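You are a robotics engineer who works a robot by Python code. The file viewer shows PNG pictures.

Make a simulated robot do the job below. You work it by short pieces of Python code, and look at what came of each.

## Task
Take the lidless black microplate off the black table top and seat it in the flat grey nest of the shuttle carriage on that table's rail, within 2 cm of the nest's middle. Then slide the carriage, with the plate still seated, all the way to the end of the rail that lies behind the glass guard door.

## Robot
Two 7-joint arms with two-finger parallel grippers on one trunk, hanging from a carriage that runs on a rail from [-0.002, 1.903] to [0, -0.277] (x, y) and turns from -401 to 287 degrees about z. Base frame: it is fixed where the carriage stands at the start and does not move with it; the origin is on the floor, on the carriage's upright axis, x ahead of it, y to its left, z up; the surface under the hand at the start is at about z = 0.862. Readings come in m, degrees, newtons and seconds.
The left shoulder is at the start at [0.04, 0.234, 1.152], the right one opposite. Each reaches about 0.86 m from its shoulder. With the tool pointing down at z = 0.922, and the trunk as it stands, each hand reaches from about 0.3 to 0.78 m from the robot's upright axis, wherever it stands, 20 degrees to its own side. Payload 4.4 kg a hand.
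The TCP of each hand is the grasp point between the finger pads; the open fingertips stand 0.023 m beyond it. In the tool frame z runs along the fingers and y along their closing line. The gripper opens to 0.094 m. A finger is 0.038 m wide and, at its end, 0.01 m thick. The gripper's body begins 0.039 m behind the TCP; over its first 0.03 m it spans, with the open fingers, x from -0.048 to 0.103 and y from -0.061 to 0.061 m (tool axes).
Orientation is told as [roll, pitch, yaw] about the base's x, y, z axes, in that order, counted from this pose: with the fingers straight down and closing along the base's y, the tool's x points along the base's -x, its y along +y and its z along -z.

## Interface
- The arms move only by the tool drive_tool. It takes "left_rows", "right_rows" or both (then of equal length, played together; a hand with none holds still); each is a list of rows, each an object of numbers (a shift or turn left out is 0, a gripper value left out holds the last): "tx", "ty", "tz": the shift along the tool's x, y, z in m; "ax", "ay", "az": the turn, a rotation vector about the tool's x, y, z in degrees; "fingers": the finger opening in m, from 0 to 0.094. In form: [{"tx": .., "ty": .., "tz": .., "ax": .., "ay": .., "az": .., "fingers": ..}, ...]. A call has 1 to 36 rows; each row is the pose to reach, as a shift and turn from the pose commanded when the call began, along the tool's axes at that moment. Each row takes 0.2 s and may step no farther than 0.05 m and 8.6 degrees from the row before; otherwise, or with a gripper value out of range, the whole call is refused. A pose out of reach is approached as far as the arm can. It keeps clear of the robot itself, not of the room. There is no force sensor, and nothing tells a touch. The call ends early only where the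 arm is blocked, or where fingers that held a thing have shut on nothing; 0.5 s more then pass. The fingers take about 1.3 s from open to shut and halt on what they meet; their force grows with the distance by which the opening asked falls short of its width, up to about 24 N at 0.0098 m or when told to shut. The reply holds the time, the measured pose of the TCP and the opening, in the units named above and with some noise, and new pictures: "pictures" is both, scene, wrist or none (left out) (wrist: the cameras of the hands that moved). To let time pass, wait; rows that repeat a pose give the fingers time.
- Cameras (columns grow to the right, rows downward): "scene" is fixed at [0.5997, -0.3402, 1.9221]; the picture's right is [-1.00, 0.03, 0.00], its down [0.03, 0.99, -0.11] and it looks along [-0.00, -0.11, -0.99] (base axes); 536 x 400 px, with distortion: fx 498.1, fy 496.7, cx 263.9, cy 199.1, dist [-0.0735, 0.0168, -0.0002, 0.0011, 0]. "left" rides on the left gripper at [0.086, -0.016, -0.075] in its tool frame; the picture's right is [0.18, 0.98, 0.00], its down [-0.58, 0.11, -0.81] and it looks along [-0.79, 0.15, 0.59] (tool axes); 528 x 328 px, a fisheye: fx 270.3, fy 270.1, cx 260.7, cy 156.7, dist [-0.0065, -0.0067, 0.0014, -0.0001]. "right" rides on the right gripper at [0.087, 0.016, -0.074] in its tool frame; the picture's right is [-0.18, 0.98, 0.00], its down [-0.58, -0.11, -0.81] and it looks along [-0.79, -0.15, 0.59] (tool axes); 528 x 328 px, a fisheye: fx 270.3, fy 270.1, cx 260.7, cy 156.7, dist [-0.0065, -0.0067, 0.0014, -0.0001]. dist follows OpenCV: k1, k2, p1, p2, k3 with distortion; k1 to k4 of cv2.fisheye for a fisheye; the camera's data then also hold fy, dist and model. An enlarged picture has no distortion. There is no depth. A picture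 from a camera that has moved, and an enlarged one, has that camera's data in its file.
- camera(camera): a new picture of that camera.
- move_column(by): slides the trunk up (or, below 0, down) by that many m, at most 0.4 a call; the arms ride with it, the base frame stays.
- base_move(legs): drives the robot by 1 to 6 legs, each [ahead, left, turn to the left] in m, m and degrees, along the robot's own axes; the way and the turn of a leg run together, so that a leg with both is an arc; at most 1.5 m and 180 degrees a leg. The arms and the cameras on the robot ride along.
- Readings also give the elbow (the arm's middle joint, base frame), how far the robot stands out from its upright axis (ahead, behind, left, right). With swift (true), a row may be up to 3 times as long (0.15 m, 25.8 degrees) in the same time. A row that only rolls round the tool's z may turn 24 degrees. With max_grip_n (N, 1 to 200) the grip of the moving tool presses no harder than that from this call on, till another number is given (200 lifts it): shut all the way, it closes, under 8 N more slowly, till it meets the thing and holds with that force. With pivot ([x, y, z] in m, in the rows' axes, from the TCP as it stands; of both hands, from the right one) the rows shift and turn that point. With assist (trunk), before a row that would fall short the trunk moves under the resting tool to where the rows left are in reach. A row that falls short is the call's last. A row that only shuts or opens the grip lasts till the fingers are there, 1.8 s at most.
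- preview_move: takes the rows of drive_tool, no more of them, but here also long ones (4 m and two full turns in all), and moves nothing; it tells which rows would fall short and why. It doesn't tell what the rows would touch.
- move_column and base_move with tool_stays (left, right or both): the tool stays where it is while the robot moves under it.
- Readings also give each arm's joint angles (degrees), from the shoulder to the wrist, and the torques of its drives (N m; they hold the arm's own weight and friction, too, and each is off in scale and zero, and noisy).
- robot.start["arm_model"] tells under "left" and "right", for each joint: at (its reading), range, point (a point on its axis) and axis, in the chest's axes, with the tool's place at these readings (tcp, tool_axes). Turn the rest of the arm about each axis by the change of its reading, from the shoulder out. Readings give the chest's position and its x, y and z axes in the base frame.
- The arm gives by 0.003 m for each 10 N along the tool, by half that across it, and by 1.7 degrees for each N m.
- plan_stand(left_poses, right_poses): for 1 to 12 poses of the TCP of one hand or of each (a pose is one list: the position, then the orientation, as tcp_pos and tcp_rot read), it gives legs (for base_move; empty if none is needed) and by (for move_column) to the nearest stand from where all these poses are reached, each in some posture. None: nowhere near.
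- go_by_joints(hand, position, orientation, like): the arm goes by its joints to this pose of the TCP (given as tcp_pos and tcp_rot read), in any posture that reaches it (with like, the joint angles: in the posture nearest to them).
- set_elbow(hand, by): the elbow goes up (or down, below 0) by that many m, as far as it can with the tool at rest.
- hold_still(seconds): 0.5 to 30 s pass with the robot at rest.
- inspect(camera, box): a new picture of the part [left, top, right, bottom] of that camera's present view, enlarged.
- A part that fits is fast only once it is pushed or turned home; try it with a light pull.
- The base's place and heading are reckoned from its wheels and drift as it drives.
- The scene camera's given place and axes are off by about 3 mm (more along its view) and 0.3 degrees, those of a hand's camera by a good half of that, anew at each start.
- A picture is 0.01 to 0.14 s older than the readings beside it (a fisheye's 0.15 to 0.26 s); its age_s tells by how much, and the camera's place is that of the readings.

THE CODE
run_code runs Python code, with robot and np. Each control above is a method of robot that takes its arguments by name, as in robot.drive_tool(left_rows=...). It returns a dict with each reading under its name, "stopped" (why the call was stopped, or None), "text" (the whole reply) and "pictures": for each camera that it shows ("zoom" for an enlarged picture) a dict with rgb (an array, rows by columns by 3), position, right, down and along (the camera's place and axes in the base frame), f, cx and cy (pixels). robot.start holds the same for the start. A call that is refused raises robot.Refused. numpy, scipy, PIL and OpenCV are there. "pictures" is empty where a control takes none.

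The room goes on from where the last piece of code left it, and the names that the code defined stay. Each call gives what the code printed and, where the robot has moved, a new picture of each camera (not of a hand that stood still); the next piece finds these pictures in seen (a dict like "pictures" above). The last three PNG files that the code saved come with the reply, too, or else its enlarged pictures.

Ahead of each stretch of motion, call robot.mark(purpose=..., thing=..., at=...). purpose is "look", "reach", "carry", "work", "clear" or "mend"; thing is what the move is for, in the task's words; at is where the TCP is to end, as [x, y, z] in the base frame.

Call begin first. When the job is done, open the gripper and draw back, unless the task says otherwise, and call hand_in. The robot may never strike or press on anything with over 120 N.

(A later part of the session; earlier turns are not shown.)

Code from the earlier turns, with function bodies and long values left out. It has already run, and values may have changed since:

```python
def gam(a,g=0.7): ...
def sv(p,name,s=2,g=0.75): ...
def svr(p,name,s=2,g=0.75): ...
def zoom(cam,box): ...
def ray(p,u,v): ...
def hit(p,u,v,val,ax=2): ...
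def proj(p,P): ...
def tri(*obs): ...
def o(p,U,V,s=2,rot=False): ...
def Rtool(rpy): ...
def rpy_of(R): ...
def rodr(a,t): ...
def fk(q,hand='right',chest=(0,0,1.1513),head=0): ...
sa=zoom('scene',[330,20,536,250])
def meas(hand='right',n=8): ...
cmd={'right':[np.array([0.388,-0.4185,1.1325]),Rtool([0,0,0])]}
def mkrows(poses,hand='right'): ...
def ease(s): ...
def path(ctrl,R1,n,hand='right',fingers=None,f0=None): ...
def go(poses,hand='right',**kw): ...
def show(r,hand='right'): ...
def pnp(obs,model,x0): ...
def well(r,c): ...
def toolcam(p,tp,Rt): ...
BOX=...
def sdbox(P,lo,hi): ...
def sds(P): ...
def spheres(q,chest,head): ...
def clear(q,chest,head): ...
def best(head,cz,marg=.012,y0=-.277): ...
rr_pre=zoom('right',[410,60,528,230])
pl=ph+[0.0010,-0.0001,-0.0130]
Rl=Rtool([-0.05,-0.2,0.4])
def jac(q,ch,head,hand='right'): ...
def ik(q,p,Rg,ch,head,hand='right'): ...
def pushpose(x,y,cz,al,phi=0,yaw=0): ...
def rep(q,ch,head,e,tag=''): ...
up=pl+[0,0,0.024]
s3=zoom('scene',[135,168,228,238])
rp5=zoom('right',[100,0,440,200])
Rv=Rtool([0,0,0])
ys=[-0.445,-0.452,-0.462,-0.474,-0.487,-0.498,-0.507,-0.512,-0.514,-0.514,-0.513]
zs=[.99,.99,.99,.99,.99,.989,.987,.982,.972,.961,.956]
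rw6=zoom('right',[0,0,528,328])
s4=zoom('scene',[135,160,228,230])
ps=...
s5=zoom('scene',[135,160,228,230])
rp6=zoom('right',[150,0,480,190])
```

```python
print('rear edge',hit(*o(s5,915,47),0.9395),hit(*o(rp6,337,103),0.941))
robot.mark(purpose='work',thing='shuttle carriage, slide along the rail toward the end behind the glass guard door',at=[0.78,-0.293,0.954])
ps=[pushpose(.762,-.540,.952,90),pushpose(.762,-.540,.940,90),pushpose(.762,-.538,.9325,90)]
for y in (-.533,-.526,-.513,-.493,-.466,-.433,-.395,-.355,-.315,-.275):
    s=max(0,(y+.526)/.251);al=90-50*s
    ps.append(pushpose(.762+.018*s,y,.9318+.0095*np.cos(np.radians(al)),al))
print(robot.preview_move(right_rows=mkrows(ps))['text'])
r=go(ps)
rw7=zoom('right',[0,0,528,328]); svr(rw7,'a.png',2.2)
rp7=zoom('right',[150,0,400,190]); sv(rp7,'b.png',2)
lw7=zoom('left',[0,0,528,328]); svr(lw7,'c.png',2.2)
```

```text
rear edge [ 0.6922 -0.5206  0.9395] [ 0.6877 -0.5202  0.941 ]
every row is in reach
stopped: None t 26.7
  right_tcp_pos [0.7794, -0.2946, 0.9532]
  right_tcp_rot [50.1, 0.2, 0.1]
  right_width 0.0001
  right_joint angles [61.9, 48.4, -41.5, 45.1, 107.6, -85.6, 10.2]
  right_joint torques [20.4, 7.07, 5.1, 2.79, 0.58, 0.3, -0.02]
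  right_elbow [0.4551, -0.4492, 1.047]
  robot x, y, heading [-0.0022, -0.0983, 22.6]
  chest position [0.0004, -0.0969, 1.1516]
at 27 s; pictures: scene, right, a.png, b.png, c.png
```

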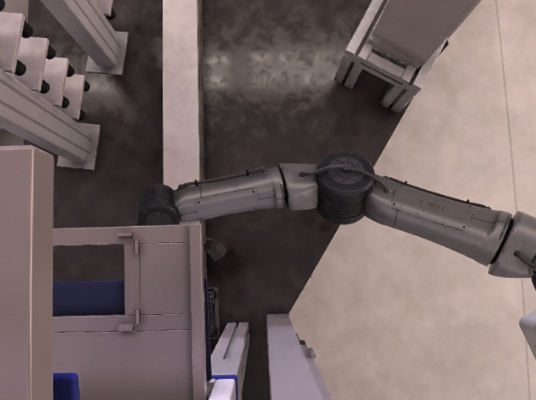

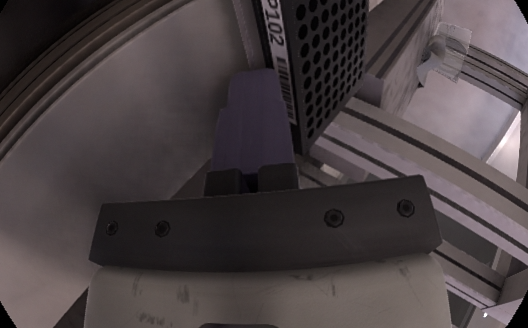

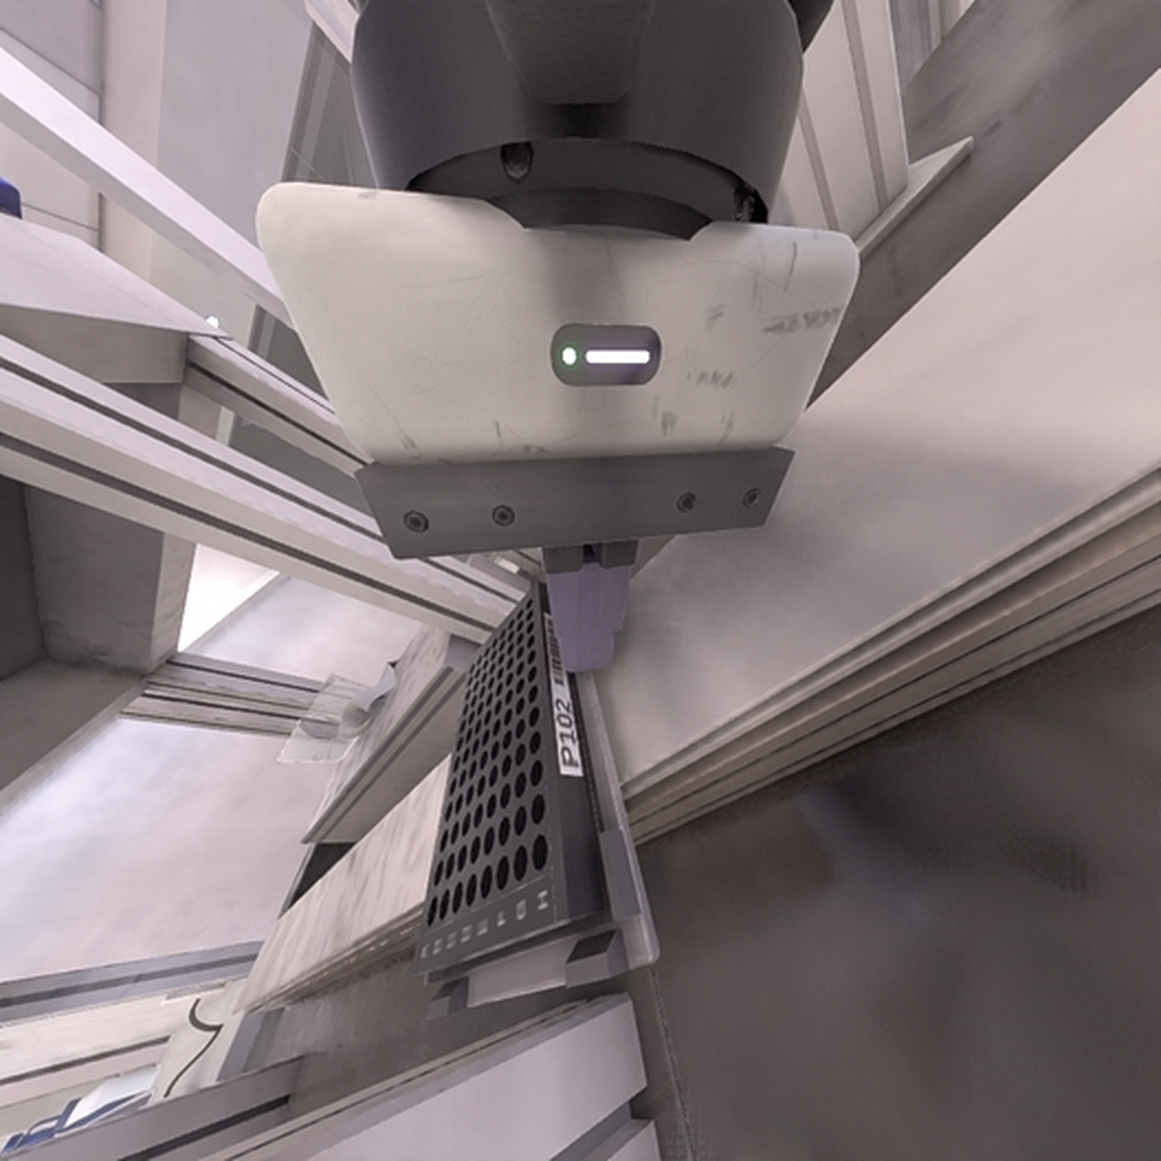

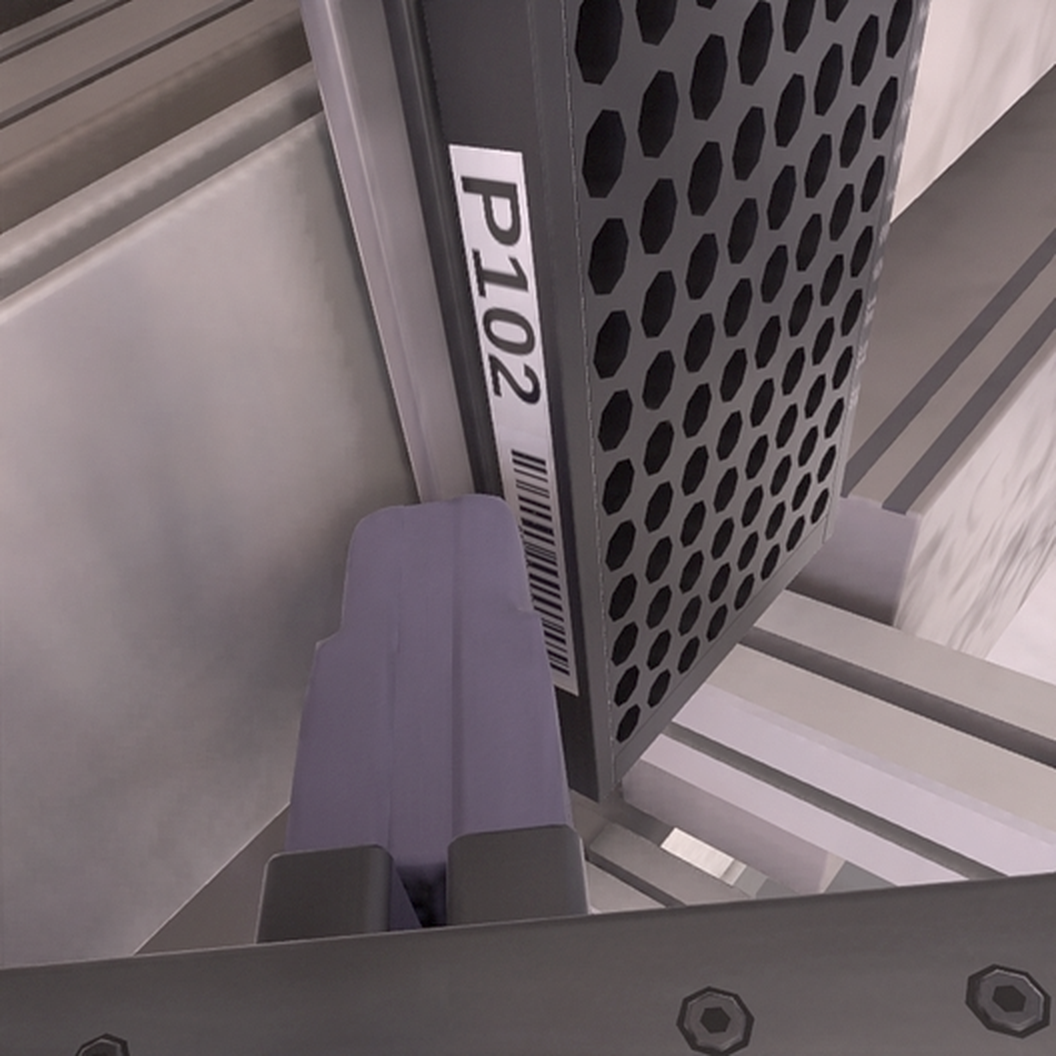

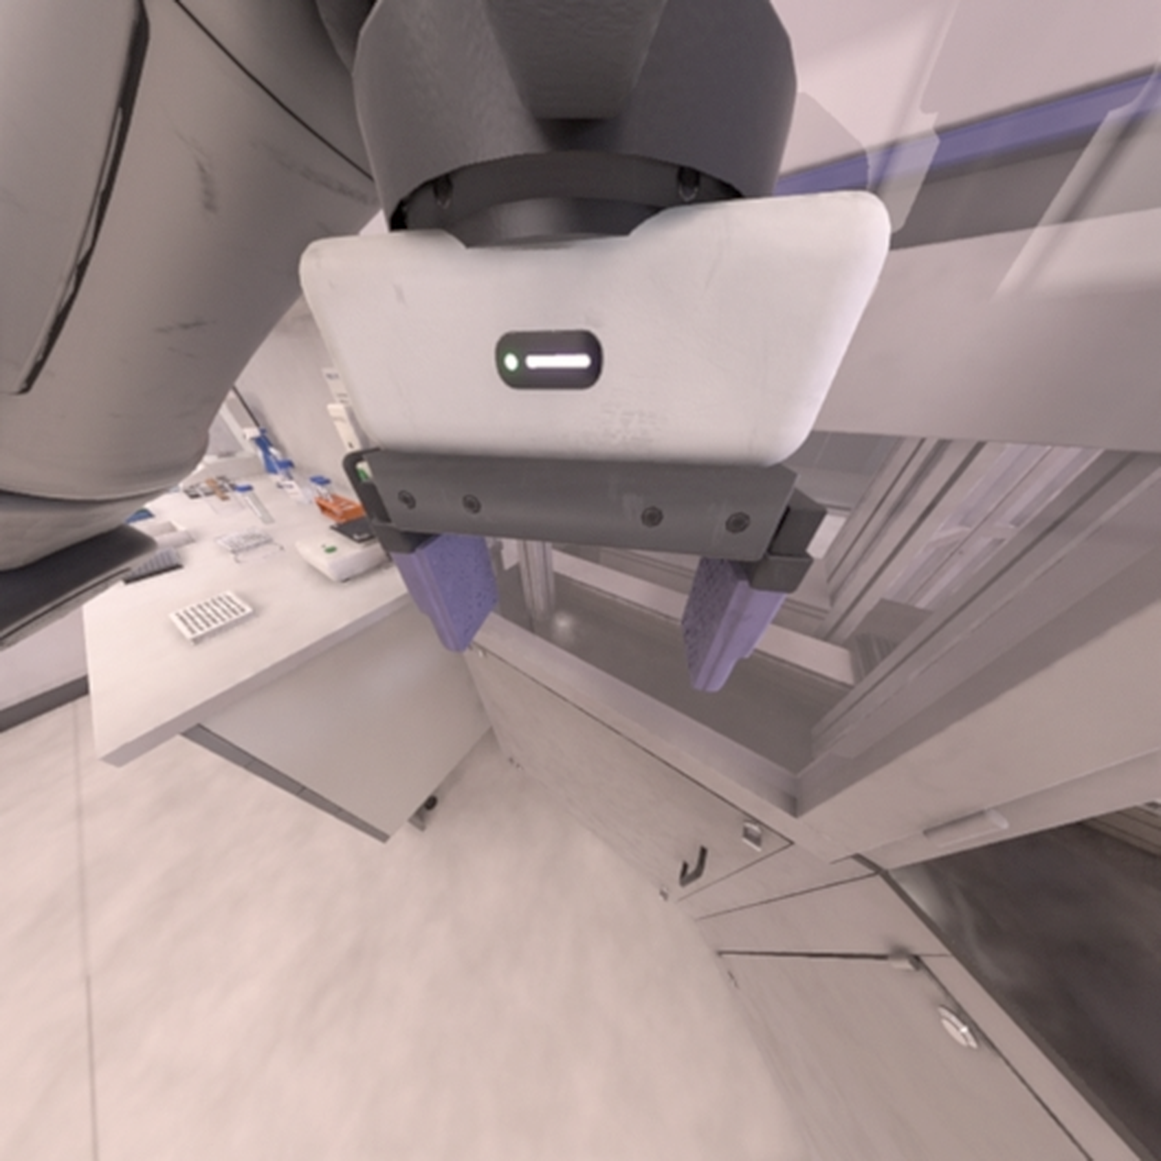

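```python
print('rear edge',hit(*o(rw7,659,960,2.2,True),0.940))
def sim(legs,cz=1.1513,X=.787,AL=24,spinfirst=False):
    q=np.array(r['right_joint angles']);y0,hd=-.097,22.6;ch=(0,y0,1.1513)
    p,R,_=pushpose(.78,-.275,.939,40)
    for y1,h1 in legs:
        for s in np.linspace(0,1,9)[1:]:
            ch=(0,y0+s*(y1-y0),1.1513);h=hd+s*(h1-hd);q,e=ik(q,p,R,ch,h)
        y0,hd=y1,h1;rep(q,ch,hd,e,'bs')
    if cz!=1.1513:
        for z in np.linspace(1.1513,cz,6): ch=(0,y0,z);q,e=ik(q,p,R,ch,hd)
        rep(q,ch,hd,e,'col')
    for s in np.linspace(0,1,7)[1:]:
        p,R,_=pushpose(X,-.28,.939+.01*s,40+(AL-40)*s,90*s);q,e=ik(q,p,R,ch,hd)
    rep(q,ch,hd,e,'sp')
    for y in np.arange(-.25,.08,.03):
        p,R,_=pushpose(X,y,.949,AL,90);q,e=ik(q,p,R,ch,hd)
        if y>-.05: rep(q,ch,hd,e,'y%.2f'%y)
    print()
sim([(-.277,22.6),(-.277,50)]);sim([(-.277,22.6),(-.277,60)]);sim([(-.277,22.6),(-.277,68)]);sim([(-.277,22.6),(-.277,60)],1.05)
```

```text
rear edge [ 0.6884 -0.2786  0.94  ]
bs [ 65.  35. -46.  49. 101. -74.  23.] e0.000 elb [ 0.479 -0.542  1.036] [('frame', 0.096), ('box', 0.108), ('tower', 0.108)]
bs [ 21.  85. -30.  78. 134. -53.  21.] e0.000 elb [ 0.517 -0.603  1.115] [('box', 0.104), ('frame', 0.105), ('tower', 0.108)]
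sp [ 18.  86. -34.  74. 162. -51.  88.] e0.000 elb [ 0.515 -0.606  1.116] [('tower', 0.096), ('box', 0.1), ('frame', 0.102)]
y-0.04 [ 53.  57. -48.  65. 123. -45. 117.] e0.000 elb [ 0.559 -0.443  1.032] [('post2', 0.029), ('post1', 0.048), ('doorpost', 0.1)]
y-0.01 [ 56.  53. -49.  61. 120. -45. 118.] e0.000 elb [ 0.561 -0.415  1.031] [('post1', 0.034), ('post2', 0.034), ('doorpost', 0.079)]
y0.02 [ 59.  49. -50.  57. 119. -45. 118.] e0.000 elb [ 0.561 -0.385  1.031] [('post1', 0.013), ('post2', 0.034), ('doorpost', 0.056)]
y0.05 [ 62.  44. -51.  52. 117. -46. 118.] e0.000 elb [ 0.559 -0.353  1.032] [('post1', -0.009), ('doorpost', 0.028), ('post2', 0.039)]
y0.08 [ 64.  39. -52.  45. 117. -46. 116.] e0.000 elb [ 0.554 -0.318  1.037] [('post1', -0.028), ('doorpost', -0.0), ('door', 0.052)]

bs [ 65.  35. -46.  49. 101. -74.  23.] e0.000 elb [ 0.479 -0.542  1.036] [('frame', 0.096), ('box', 0.108), ('tower', 0.108)]
bs [ 43. 103. -73.  83. 164. -45.   0.] e0.000 elb [ 0.529 -0.572  1.199] [('tower', 0.108), ('post2', 0.11), ('post1', 0.114)]
sp [ 102.  104. -119.   78.  164.  -52.   85.] e0.000 elb [ 0.513 -0.597  1.123] [('tower', 0.096), ('box', 0.105), ('frame', 0.112)]
y-0.04 [ 70.  78. -87.  74. 162. -33.  97.] e0.000 elb [ 0.586 -0.45   1.116] [('post2', 0.029), ('post1', 0.048), ('doorpost', 0.11)]
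y-0.01 [ 72.  74. -87.  71. 159. -32.  99.] e0.000 elb [ 0.591 -0.426  1.111] [('post2', 0.034), ('post1', 0.042), ('doorpost', 0.094)]
y0.02 [ 73.  70. -88.  68. 158. -31. 101.] e0.000 elb [ 0.594 -0.4    1.107] [('post1', 0.024), ('post2', 0.034), ('doorpost', 0.074)]
y0.05 [ 75.  66. -89.  64. 157. -31. 103.] e0.000 elb [ 0.596 -0.372  1.104] [('post1', 0.006), ('post2', 0.039), ('doorpost', 0.052)]
y0.08 [ 76.  61. -89.  60. 156. -32. 104.] e0.000 elb [ 0.595 -0.342  1.101] [('post1', -0.011), ('doorpost', 0.031), ('post2', 0.053)]

bs [ 65.  35. -46.  49. 101. -74.  23.] e0.000 elb [ 0.479 -0.542  1.036] [('frame', 0.096), ('box', 0.108), ('tower', 0.108)]
bs [ 64. 113. -95.  84. 164. -47.  -2.] e0.000 elb [ 0.523 -0.56   1.201] [('tower', 0.108), ('post2', 0.11), ('post1', 0.114)]
sp [  96.  116. -113.   79.  164.  -55.   84.] e0.000 elb [ 0.506 -0.583  1.125] [('tower', 0.096), ('box', 0.113), ('post2', 0.113)]
y-0.04 [ 121.   90. -143.   79.  164.  -32.   89.] e0.140 elb [ 0.59  -0.443  1.139] [('post2', 0.027), ('post1', 0.049), ('doorpost', 0.11)]
y-0.01 [  96.   86. -119.   76.  164.  -30.   88.] e0.198 elb [ 0.597 -0.417  1.142] [('post2', 0.033), ('post1', 0.042), ('doorpost', 0.093)]
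y0.02 [ 67.  83. -86.  74. 164. -30.  96.] e0.024 elb [ 0.6   -0.398  1.124] [('post1', 0.025), ('post2', 0.034), ('doorpost', 0.076)]
y0.05 [ 69.  79. -86.  71. 162. -29.  99.] e0.000 elb [ 0.604 -0.373  1.117] [('post1', 0.008), ('post2', 0.039), ('doorpost', 0.057)]
y0.08 [ 71.  75. -87.  68. 160. -29. 101.] e0.000 elb [ 0.605 -0.347  1.111] [('post1', -0.006), ('doorpost', 0.038), ('post2', 0.053)]

bs [ 65.  35. -46.  49. 101. -74.  23.] e0.000 elb [ 0.479 -0.542  1.036] [('frame', 0.096), ('box', 0.108), ('tower', 0.108)]
bs [ 43. 103. -73.  83. 164. -45.   0.] e0.000 elb [ 0.529 -0.572  1.199] [('tower', 0.108), ('post2', 0.11), ('post1', 0.114)]
col [ 41. 109. -60.  85. 157. -52.  13.] e0.000 elb [ 0.511 -0.586  1.135] [('tower', 0.108), ('post2', 0.11), ('box', 0.113)]
sp [ 72. 107. -84.  82. 164. -54.  95.] e0.000 elb [ 0.505 -0.606  1.076] [('frame', 0.078), ('box', 0.093), ('tower', 0.096)]
y-0.04 [ 73.  81. -74.  78. 139. -39. 121.] e0.000 elb [ 0.583 -0.465  1.032] [('post2', 0.029), ('post1', 0.048), ('doorpost', 0.114)]
y-0.01 [ 75.  77. -74.  75. 136. -39. 123.] e0.000 elb [ 0.589 -0.44   1.028] [('post2', 0.034), ('post1', 0.045), ('doorpost', 0.097)]
y0.02 [ 76.  72. -75.  72. 134. -39. 125.] e0.000 elb [ 0.594 -0.413  1.024] [('post1', 0.026), ('post2', 0.034), ('doorpost', 0.079)]
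y0.05 [ 78.  68. -76.  69. 132. -38. 126.] e0.000 elb [ 0.597 -0.385  1.022] [('post1', 0.011), ('post2', 0.039), ('doorpost', 0.06)]
y0.08 [ 79.  64. -76.  64. 131. -39. 127.] e0.000 elb [ 0.598 -0.355  1.02 ] [('post1', -0.008), ('doorpost', 0.038), ('post2', 0.053)]
at 27 s; pictures: none, as the robot has not moved
```

```python
def leg_y(dy,head): h=np.radians(head);return [float(dy*np.sin(h)),float(dy*np.cos(h)),0]
robot.mark(purpose='work',thing='shuttle carriage, slide along the rail toward the end behind the glass guard door',at=[0.787,-0.175,0.958])
r=robot.base_move(legs=[leg_y(-0.175,22.6),[0,0,22]],tool_stays='right');show(r);print(r['left_tcp_pos'],r['left_elbow'])
rw8=zoom('right',[0,0,528,328]); svr(rw8,'a.png',2.2)
rp8=zoom('right',[150,0,400,190]); sv(rp8,'b.png',2)
```

```text
stopped: None t 34.2
  right_tcp_pos [0.7794, -0.295, 0.9533]
  right_tcp_rot [50.1, 0.0, 0.1]
  right_width 0.0001
  right_joint angles [36.0, 73.9, -34.5, 74.9, 120.1, -60.6, 26.5]
  right_joint torques [13.16, 15.55, 8.54, 0.7, 0.53, 0.38, -0.05]
  right_elbow [0.5091, -0.6004, 1.0678]
  robot x, y, heading [0.0013, -0.2755, 44.6]
  chest position [0.0007, -0.2713, 1.1522]
[0.3248, 0.0404, 1.19] [0.0894, 0.2173, 1.2082]
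at 34 s; pictures: scene, left, a.png, b.png
```

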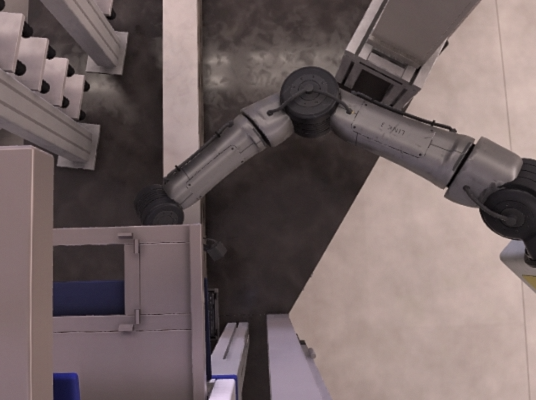

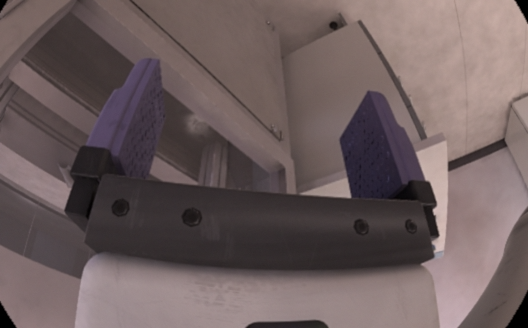

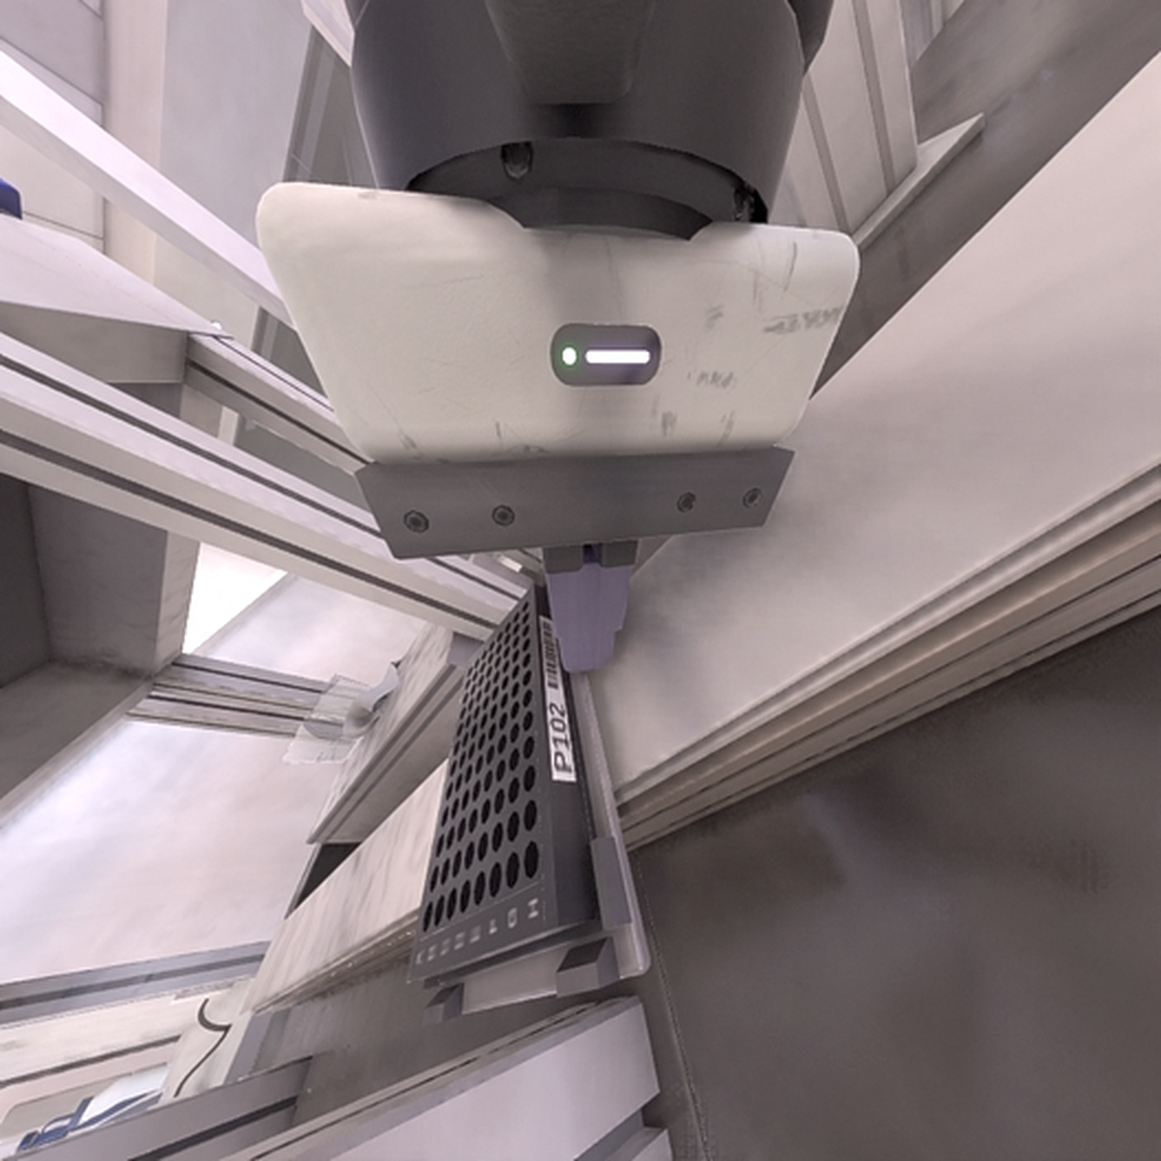

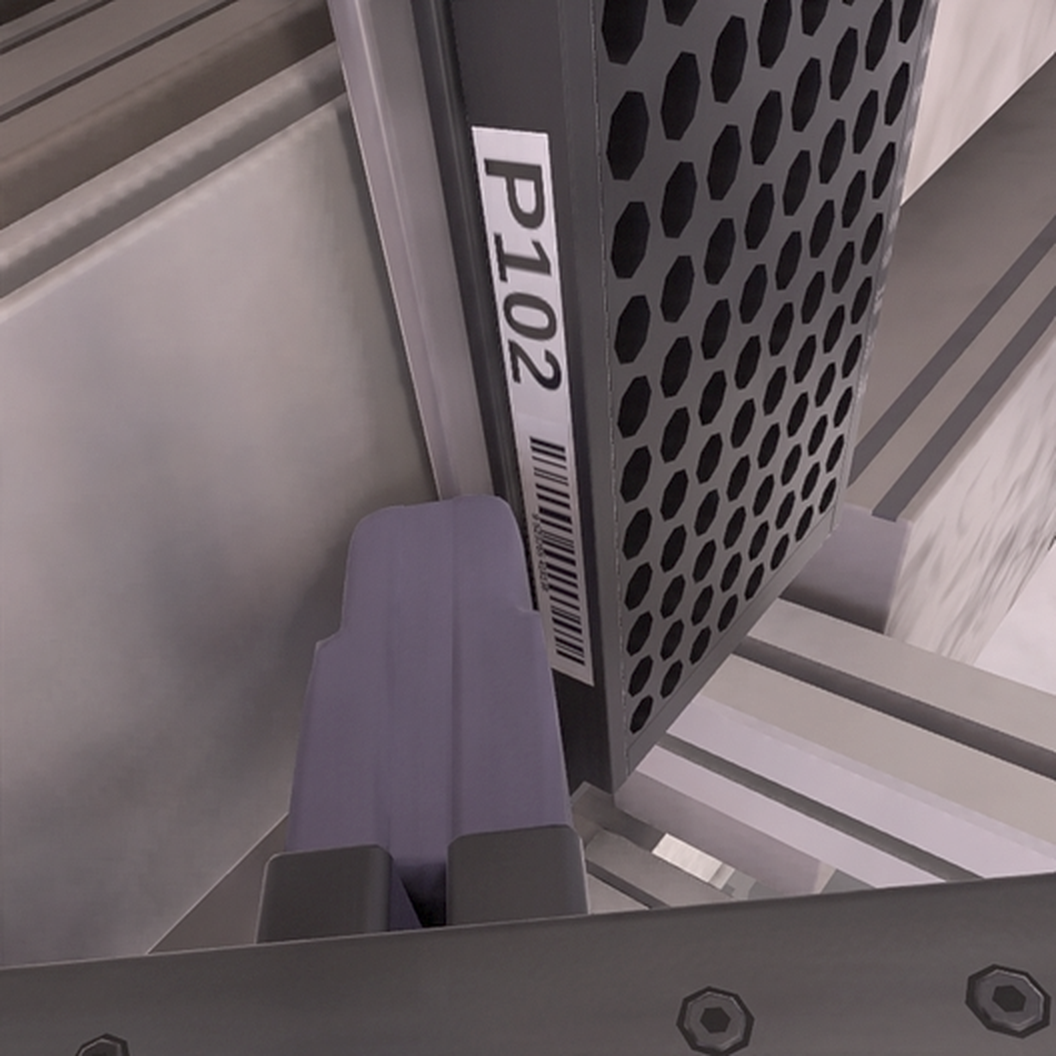

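```python
print('bump',hit(*o(sa,481,610),0.436,0),hit(*o(sa,500,610),0.436,0))
print('post1 foot',hit(*o(rw7,647,1085,2.2,True),0.862),hit(*o(rw8,659,1093,2.2,True),0.862))
cmd['right']=[np.array([0.7794,-0.2947,0.9534]),Rtool([50.1,0.1,0.1])]
ps=[]
for i in range(1,12):
    s=i/11;al=40-16*s;ph=90*s
    cz=.9318+(.0095*np.cos(np.radians(ph))+.019*np.sin(np.radians(ph)))*np.cos(np.radians(al))
    ps.append(pushpose(.78+.005*s,-.278+.004*s*s,cz,al,ph))
for y in (-.268,-.257,-.240,-.218,-.195,-.175,-.160,-.150): ps.append(pushpose(.785,y,.949,24,90))
q=np.array(r['right_joint angles']);ch=r['chest position'];hd=44.6
for p,R,_ in ps[::3]: q,e=ik(q,p,R,ch,hd);rep(q,ch,hd,e)
print(robot.preview_move(right_rows=mkrows(ps))['text'])
r=go(ps)
rw9=zoom('right',[0,0,528,328]); sv(rw9,'a.png',2.2)
lz9=zoom('left',[0,90,110,240]); svr(lz9,'b.png',2)
```

```text
bump [ 0.436  -0.4188  1.1819] [ 0.436  -0.4146  1.2185]
post1 foot [ 0.6577 -0.1908  0.862 ] [ 0.6572 -0.1948  0.862 ]
 [ 35.  75. -35.  75. 123. -60.  33.] e0.000 elb [ 0.507 -0.601  1.072] [('frame', 0.082), ('box', 0.099), ('tower', 0.108)]
 [ 35.  75. -35.  74. 129. -58.  53.] e0.000 elb [ 0.506 -0.604  1.074] [('frame', 0.079), ('box', 0.095), ('tower', 0.106)]
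 [ 35.  75. -37.  73. 136. -56.  73.] e0.000 elb [ 0.505 -0.606  1.074] [('frame', 0.078), ('box', 0.094), ('tower', 0.105)]
 [ 34.  75. -38.  72. 143. -55.  92.] e0.000 elb [ 0.505 -0.605  1.072] [('frame', 0.077), ('box', 0.094), ('tower', 0.1)]
 [ 36.  73. -40.  72. 143. -54. 100.] e0.000 elb [ 0.509 -0.596  1.065] [('frame', 0.085), ('post2', 0.1), ('tower', 0.103)]
 [ 44.  67. -43.  71. 135. -51. 107.] e0.000 elb [ 0.523 -0.558  1.048] [('post2', 0.065), ('post1', 0.075), ('tower', 0.107)]
 [ 48.  62. -46.  69. 130. -50. 111.] e0.000 elb [ 0.533 -0.526  1.039] [('post2', 0.036), ('post1', 0.05), ('tower', 0.123)]
every row is in reach
stopped: None t 38.4
  right_tcp_pos [0.785, -0.1685, 0.9581]
  right_tcp_rot [0.9, 65.8, -88.8]
  right_width 0.0001
  right_joint angles [48.5, 61.9, -45.3, 69.3, 128.8, -49.9, 111.0]
  right_joint torques [16.46, 11.42, 8.32, 1.71, 0.57, 0.56, -0.04]
  right_elbow [0.533, -0.5272, 1.0364]
  robot x, y, heading [0.0013, -0.2755, 44.6]
  chest position [0.0007, -0.2711, 1.1517]
at 38 s; pictures: scene, right, a.png, b.png
```

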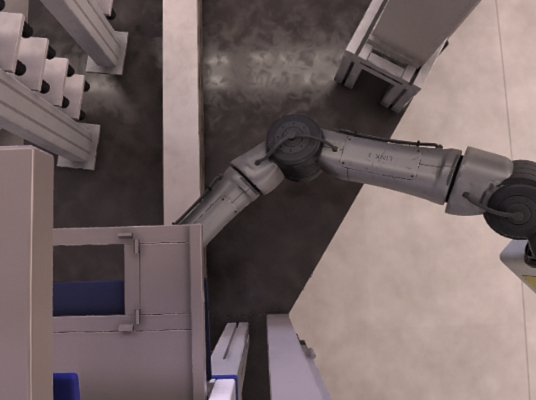

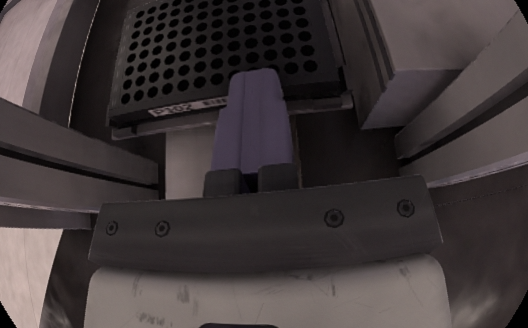

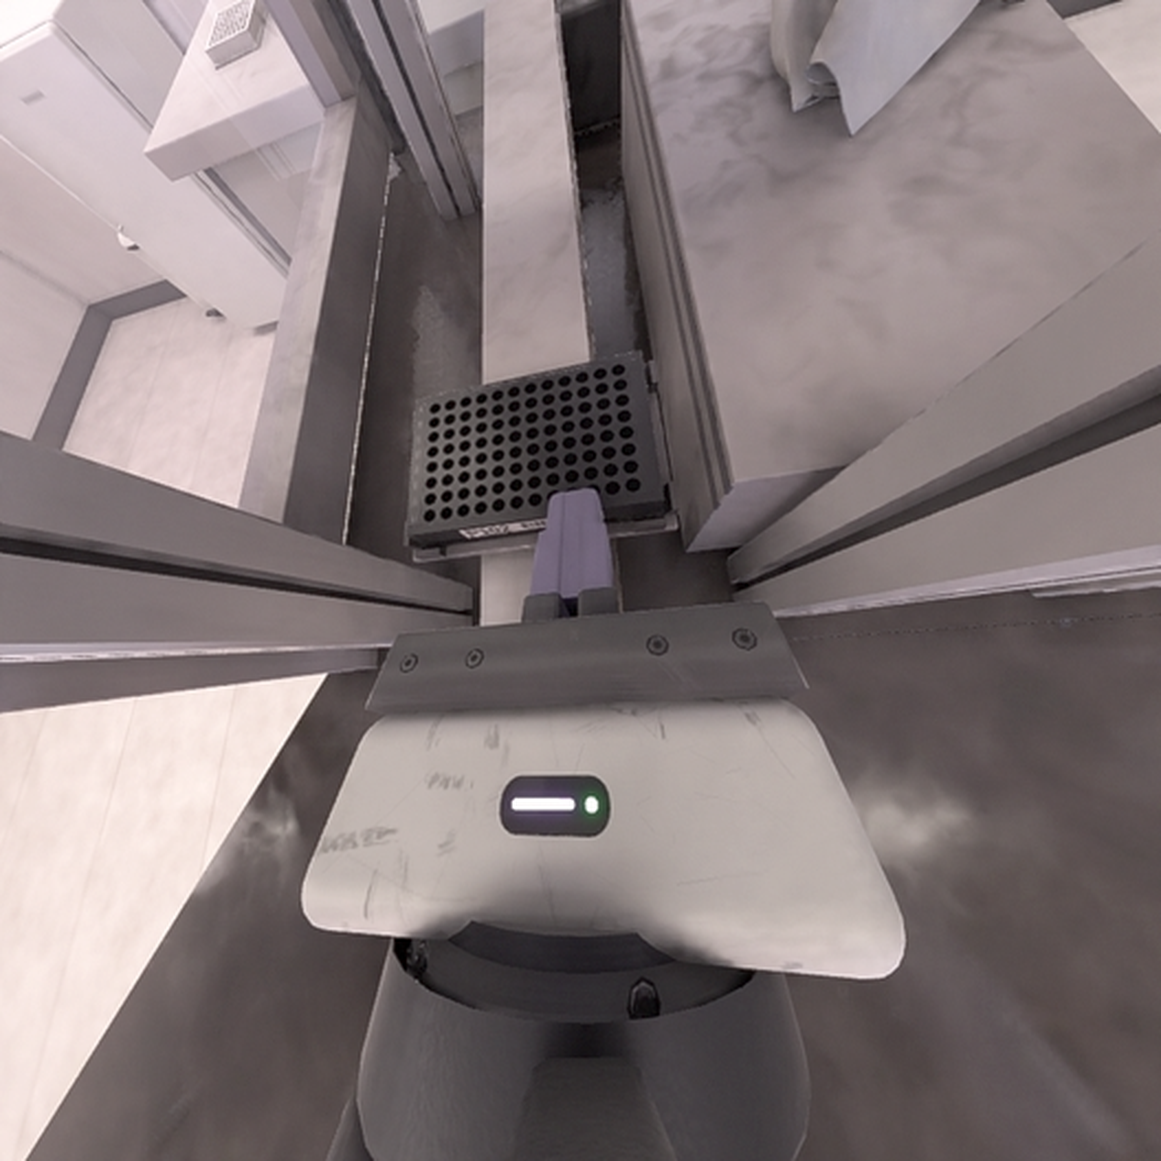

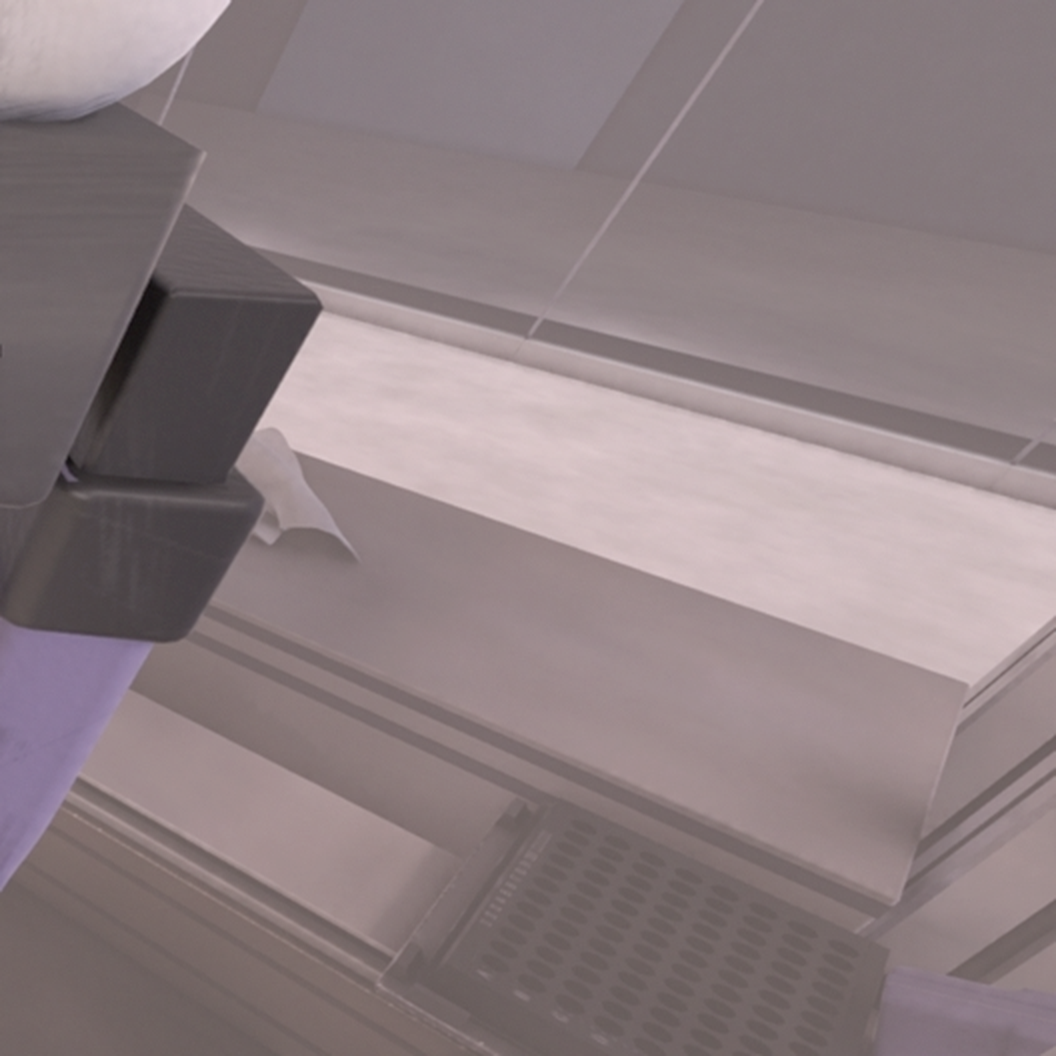

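```python
print('block corner',tri(o(rw9,737,481,2.2),o(lz9,897,905,2,True)),tri(o(rw9,737,481,2.2),o(rr_pre,258,345,2,True)))
print('block foot',hit(*o(rw9,688,552,2.2),0.862),'post1',hit(*o(rw9,473,590,2.2),0.862),'post2',hit(*o(rw9,728,553,2.2),0.862))
print('nest',hit(*o(rw9,412,562,2.2),0.94),hit(*o(rw9,679,530,2.2),0.94))
tc=toolcam(rw9,np.array(r['right_tcp_pos']),Rtool(r['right_tcp_rot']))
for xx in (.02,.024,.028):
    print(xx,[hit(*o(tc,*uv,2.2),xx,0) for uv in [(395,635),(766,601),(367,710),(808,687),(302,895),(904,945)]])
print('body in scene',hit(*o(s5,199,40),.9826+.1),hit(*o(s5,568,40),.9826+.1),hit(*o(s5,400,113),.9826+.1),hit(*o(s5,590,130),.9826+.055))
```

```text
block corner (array([ 0.8536, -0.1415,  0.9552]), [0.0, 0.0]) (array([ 0.8535, -0.1411,  0.9549]), [0.0004, 0.0004])
block foot [ 0.8533 -0.143   0.862 ] post1 [ 0.6788 -0.1545  0.862 ] post2 [ 0.8809 -0.1473  0.862 ]
nest [ 0.6883 -0.1531  0.94  ] [ 0.8309 -0.1542  0.94  ]
0.02 [array([ 0.02  , -0.0551, -0.0392]), array([ 0.02  ,  0.0516, -0.0395]), array([ 0.02  , -0.0536, -0.0608]), array([ 0.02  ,  0.0517, -0.0605]), array([ 0.02  , -0.0504, -0.0934]), array([ 0.02  ,  0.0483, -0.094 ])]
0.024 [array([ 0.024 , -0.0508, -0.0415]), array([ 0.024 ,  0.0494, -0.0417]), array([ 0.024 , -0.0494, -0.0617]), array([ 0.024 ,  0.0495, -0.0614]), array([ 0.024 , -0.0464, -0.0923]), array([ 0.024 ,  0.0464, -0.0929])]
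0.028 [array([ 0.028 , -0.0465, -0.0437]), array([ 0.028 ,  0.0473, -0.0439]), array([ 0.028 , -0.0451, -0.0626]), array([ 0.028 ,  0.0474, -0.0623]), array([ 0.028 , -0.0423, -0.0912]), array([ 0.028 ,  0.0444, -0.0918])]
body in scene [ 0.7879 -0.4988  1.0826] [ 0.7316 -0.497   1.0826] [ 0.7574 -0.4866  1.0826] [ 0.7354 -0.4907  1.0376]
at 38 s; pictures: none, as the robot has not moved
```

```python
BOX['block']=([.853,-.142,.8],[1.1,.3,.955])
q=np.array(r['right_joint angles']);ch=r['chest position'];hd=44.6
for y in np.arange(-.125,.03,.025):
    p,R,_=pushpose(.785,y,.949,24,90);q,e=ik(q,p,R,ch,hd);rep(q,ch,hd,e,'%.3f'%y)
ytip=-.150
def stroke(y1,X=.785,AL=24,cz=.949,yaw=0):
    global ytip,r
    ps=[pushpose(X,ytip+(y1-ytip)*s,cz,AL,90,yaw) for s in(.5,1)]
    r=robot.drive_tool(right_rows=mkrows(ps));cmd['right']=[ps[-1][0],ps[-1][1]];ytip=y1
    err=np.array(r['right_tcp_pos'])-ps[-1][0];print('%.3f'%y1,err,r['right_joint torques'],r['stopped'])
    return r['stopped'] is None and err[1]>-.003 and np.abs(err).max()<.006
for y in np.arange(-.125,-.02,.025):
    if not stroke(y): print('lag');break
show(r)
rw10=zoom('right',[0,0,528,328]); sv(rw10,'a.png',2.2)
s10=zoom('scene',[190,220,340,400]); sv(s10,'b.png',2)
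```

```text
-0.125 [ 51.  59. -47.  68. 127. -49. 113.] e0.000 elb [ 0.537 -0.507  1.035] [('post2', 0.03), ('post1', 0.046), ('block', 0.049)]
-0.100 [ 53.  56. -48.  66. 125. -49. 114.] e0.000 elb [ 0.541 -0.487  1.032] [('block', 0.03), ('post2', 0.03), ('post1', 0.046)]
-0.075 [ 55.  53. -49.  64. 123. -48. 115.] e0.000 elb [ 0.545 -0.466  1.03 ] [('block', 0.017), ('post2', 0.03), ('post1', 0.046)]
-0.050 [ 57.  50. -50.  61. 121. -48. 116.] e0.000 elb [ 0.547 -0.444  1.029] [('block', 0.016), ('post2', 0.03), ('post1', 0.046)]
-0.025 [ 59.  47. -52.  58. 120. -47. 117.] e0.000 elb [ 0.549 -0.42   1.029] [('block', 0.016), ('post2', 0.035), ('post1', 0.041)]
-0.000 [ 61.  43. -52.  55. 119. -47. 116.] e0.000 elb [ 0.549 -0.395  1.03 ] [('block', 0.016), ('post1', 0.021), ('post2', 0.036)]
0.025 [ 64.  40. -53.  50. 118. -48. 116.] e0.000 elb [ 0.548 -0.369  1.033] [('post1', 0.004), ('block', 0.016), ('post2', 0.036)]
-0.125 [-0.0003  0.0002  0.001 ] [17.98, 9.84, 8.09, 1.6, 0.56, 0.67, -0.05] None
-0.100 [ 0.0004  0.0007 -0.0002] [17.94, 8.97, 7.57, 2.3, 0.52, 0.52, -0.11] None
-0.075 [ 0.0003  0.0008 -0.0011] [19.39, 8.24, 7.33, 2.43, 0.55, 0.55, -0.08] None
-0.050 [ 0.0007  0.0017 -0.0008] [21.17, 7.47, 7.38, 2.04, 0.49, 0.62, -0.06] None
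-0.025 [ 0.0018  0.002  -0.0005] [21.74, 6.62, 6.9, 2.95, 0.51, 0.64, -0.02] None
stopped: None t 42.5
  right_tcp_pos [0.7868, -0.044, 0.9579]
  right_tcp_rot [1.0, 65.8, -88.8]
  right_width 0.0001
  right_joint angles [59.4, 46.0, -50.4, 57.3, 118.5, -48.3, 116.1]
  right_joint torques [21.74, 6.62, 6.9, 2.95, 0.51, 0.64, -0.02]
  right_elbow [0.5471, -0.4164, 1.0268]
  robot x, y, heading [0.0013, -0.2755, 44.6]
  chest position [0.0004, -0.2713, 1.1508]
at 43 s; pictures: scene, right, a.png, b.png
```

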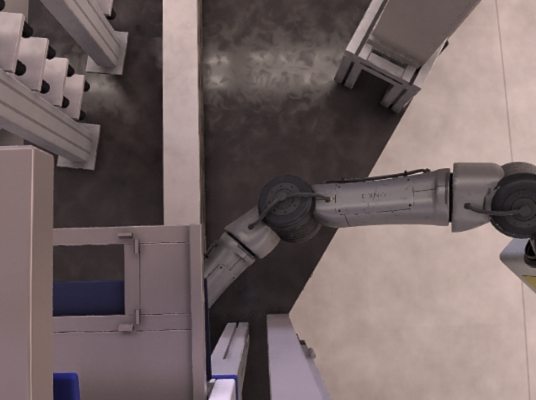

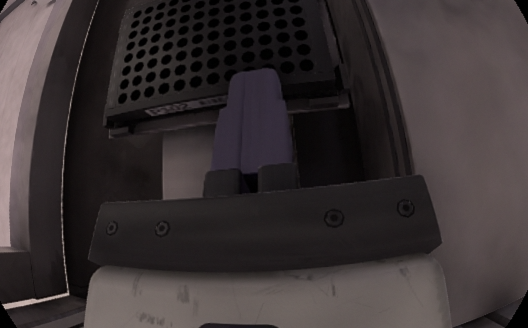

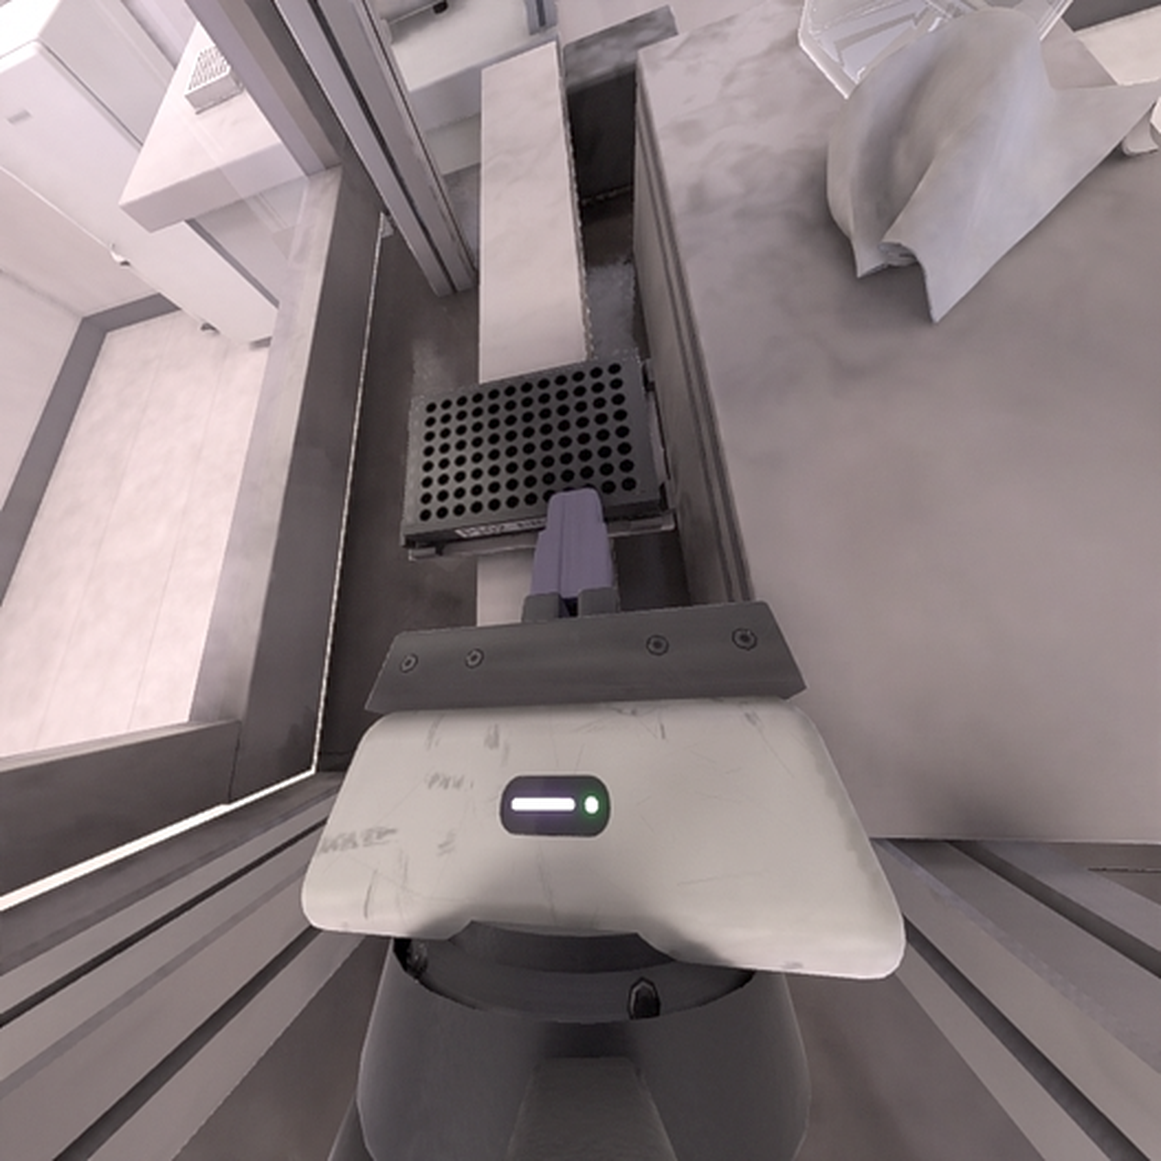

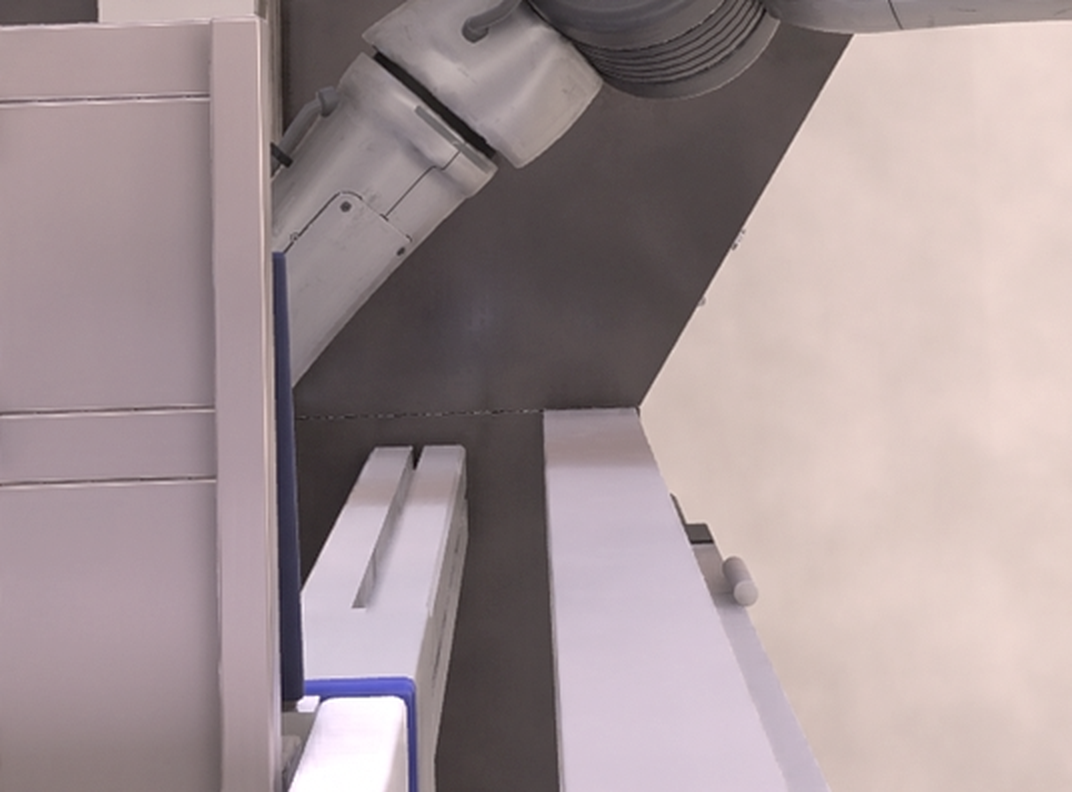

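```python
a,b=hit(*o(s10,297,383),1.03),hit(*o(s10,440,222),1.03);d=(a-b)[:2];d/=np.linalg.norm(d);n=np.array([-d[1],d[0]]);print('forearm gap',(np.array([.68,-.196])-a[:2])@n)
print('rail end',hit(*o(rw10,482,70,2.2),.928),hit(*o(rw10,555,41,2.2),.928),'motor foot',hit(*o(rw10,585,205,2.2),.862))
my=hit(*o(rw10,585,205,2.2),.862)[1];print('motor top',hit(*o(rw10,567,88,2.2),my,1))
print('block far',hit(*o(rw10,637,55,2.2),.955),'farpost',hit(*o(rw10,438,297,2.2),.862))
print('door inner',hit(*o(rw10,315,770,2.2),.862),hit(*o(rw10,385,215,2.2),.862))
for yaw in(0,5,8):
    q=np.array(r['right_joint angles']);ch=r['chest position'];hd=44.6
    for i,y in enumerate(np.arange(0,.06,.02)):
        p,R,_=pushpose(.785,y,.949,24,90,yaw*min(1,(i+1)/2));q,e=ik(q,p,R,ch,hd);rep(q,ch,hd,e,'%d %.3f'%(yaw,y))
re_=zoom('left',[130,70,380,200]); svr(re_,'a.png',2)
lw10=zoom('left',[0,0,528,328]); svr(lw10,'b.png',2.2)
```

```text
forearm gap 0.047839676272282826
rail end [0.7223 0.4708 0.928 ] [0.7956 0.4703 0.928 ] motor foot [0.8079 0.3883 0.862 ]
motor top [0.8021 0.3883 0.9287]
block far [0.8515 0.3073 0.955 ] farpost [0.6336 0.3123 0.862 ]
door inner [ 0.5474 -0.1629  0.862 ] [0.5492 0.4849 0.862 ]
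0 0.000 [ 61.  43. -51.  55. 118. -48. 117.] e0.000 elb [ 0.548 -0.394  1.028] [('block', 0.016), ('post1', 0.02), ('post2', 0.036)]
0 0.020 [ 63.  40. -52.  51. 117. -48. 116.] e0.000 elb [ 0.547 -0.373  1.03 ] [('post1', 0.006), ('block', 0.016), ('post2', 0.036)]
0 0.040 [ 65.  37. -52.  47. 116. -48. 115.] e0.000 elb [ 0.545 -0.351  1.033] [('post1', -0.005), ('block', 0.016), ('doorpost', 0.026)]
5 0.000 [ 62.  42. -51.  51. 119. -52. 113.] e0.000 elb [ 0.548 -0.386  1.029] [('block', 0.013), ('post1', 0.022), ('post2', 0.029)]
5 0.020 [ 65.  37. -50.  44. 119. -55. 109.] e0.000 elb [ 0.547 -0.355  1.035] [('post1', 0.008), ('block', 0.01), ('post2', 0.021)]
5 0.040 [ 67.  34. -51.  39. 119. -56. 108.] e0.000 elb [ 0.544 -0.331  1.04 ] [('post1', -0.013), ('block', 0.01), ('doorpost', 0.015)]
8 0.000 [ 62.  41. -50.  50. 120. -54. 111.] e0.000 elb [ 0.548 -0.381  1.031] [('block', 0.011), ('post1', 0.023), ('post2', 0.024)]
8 0.020 [ 66.  36. -50.  39. 120. -60. 105.] e0.000 elb [ 0.546 -0.342  1.04 ] [('post1', 0.004), ('block', 0.007), ('post2', 0.013)]
8 0.040 [ 68.  32. -50.  33. 120. -61. 103.] e0.000 elb [ 0.542 -0.315  1.047] [('post1', -0.016), ('doorpost', 0.007), ('block', 0.007)]
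at 43 s; pictures: a.png, b.png
```

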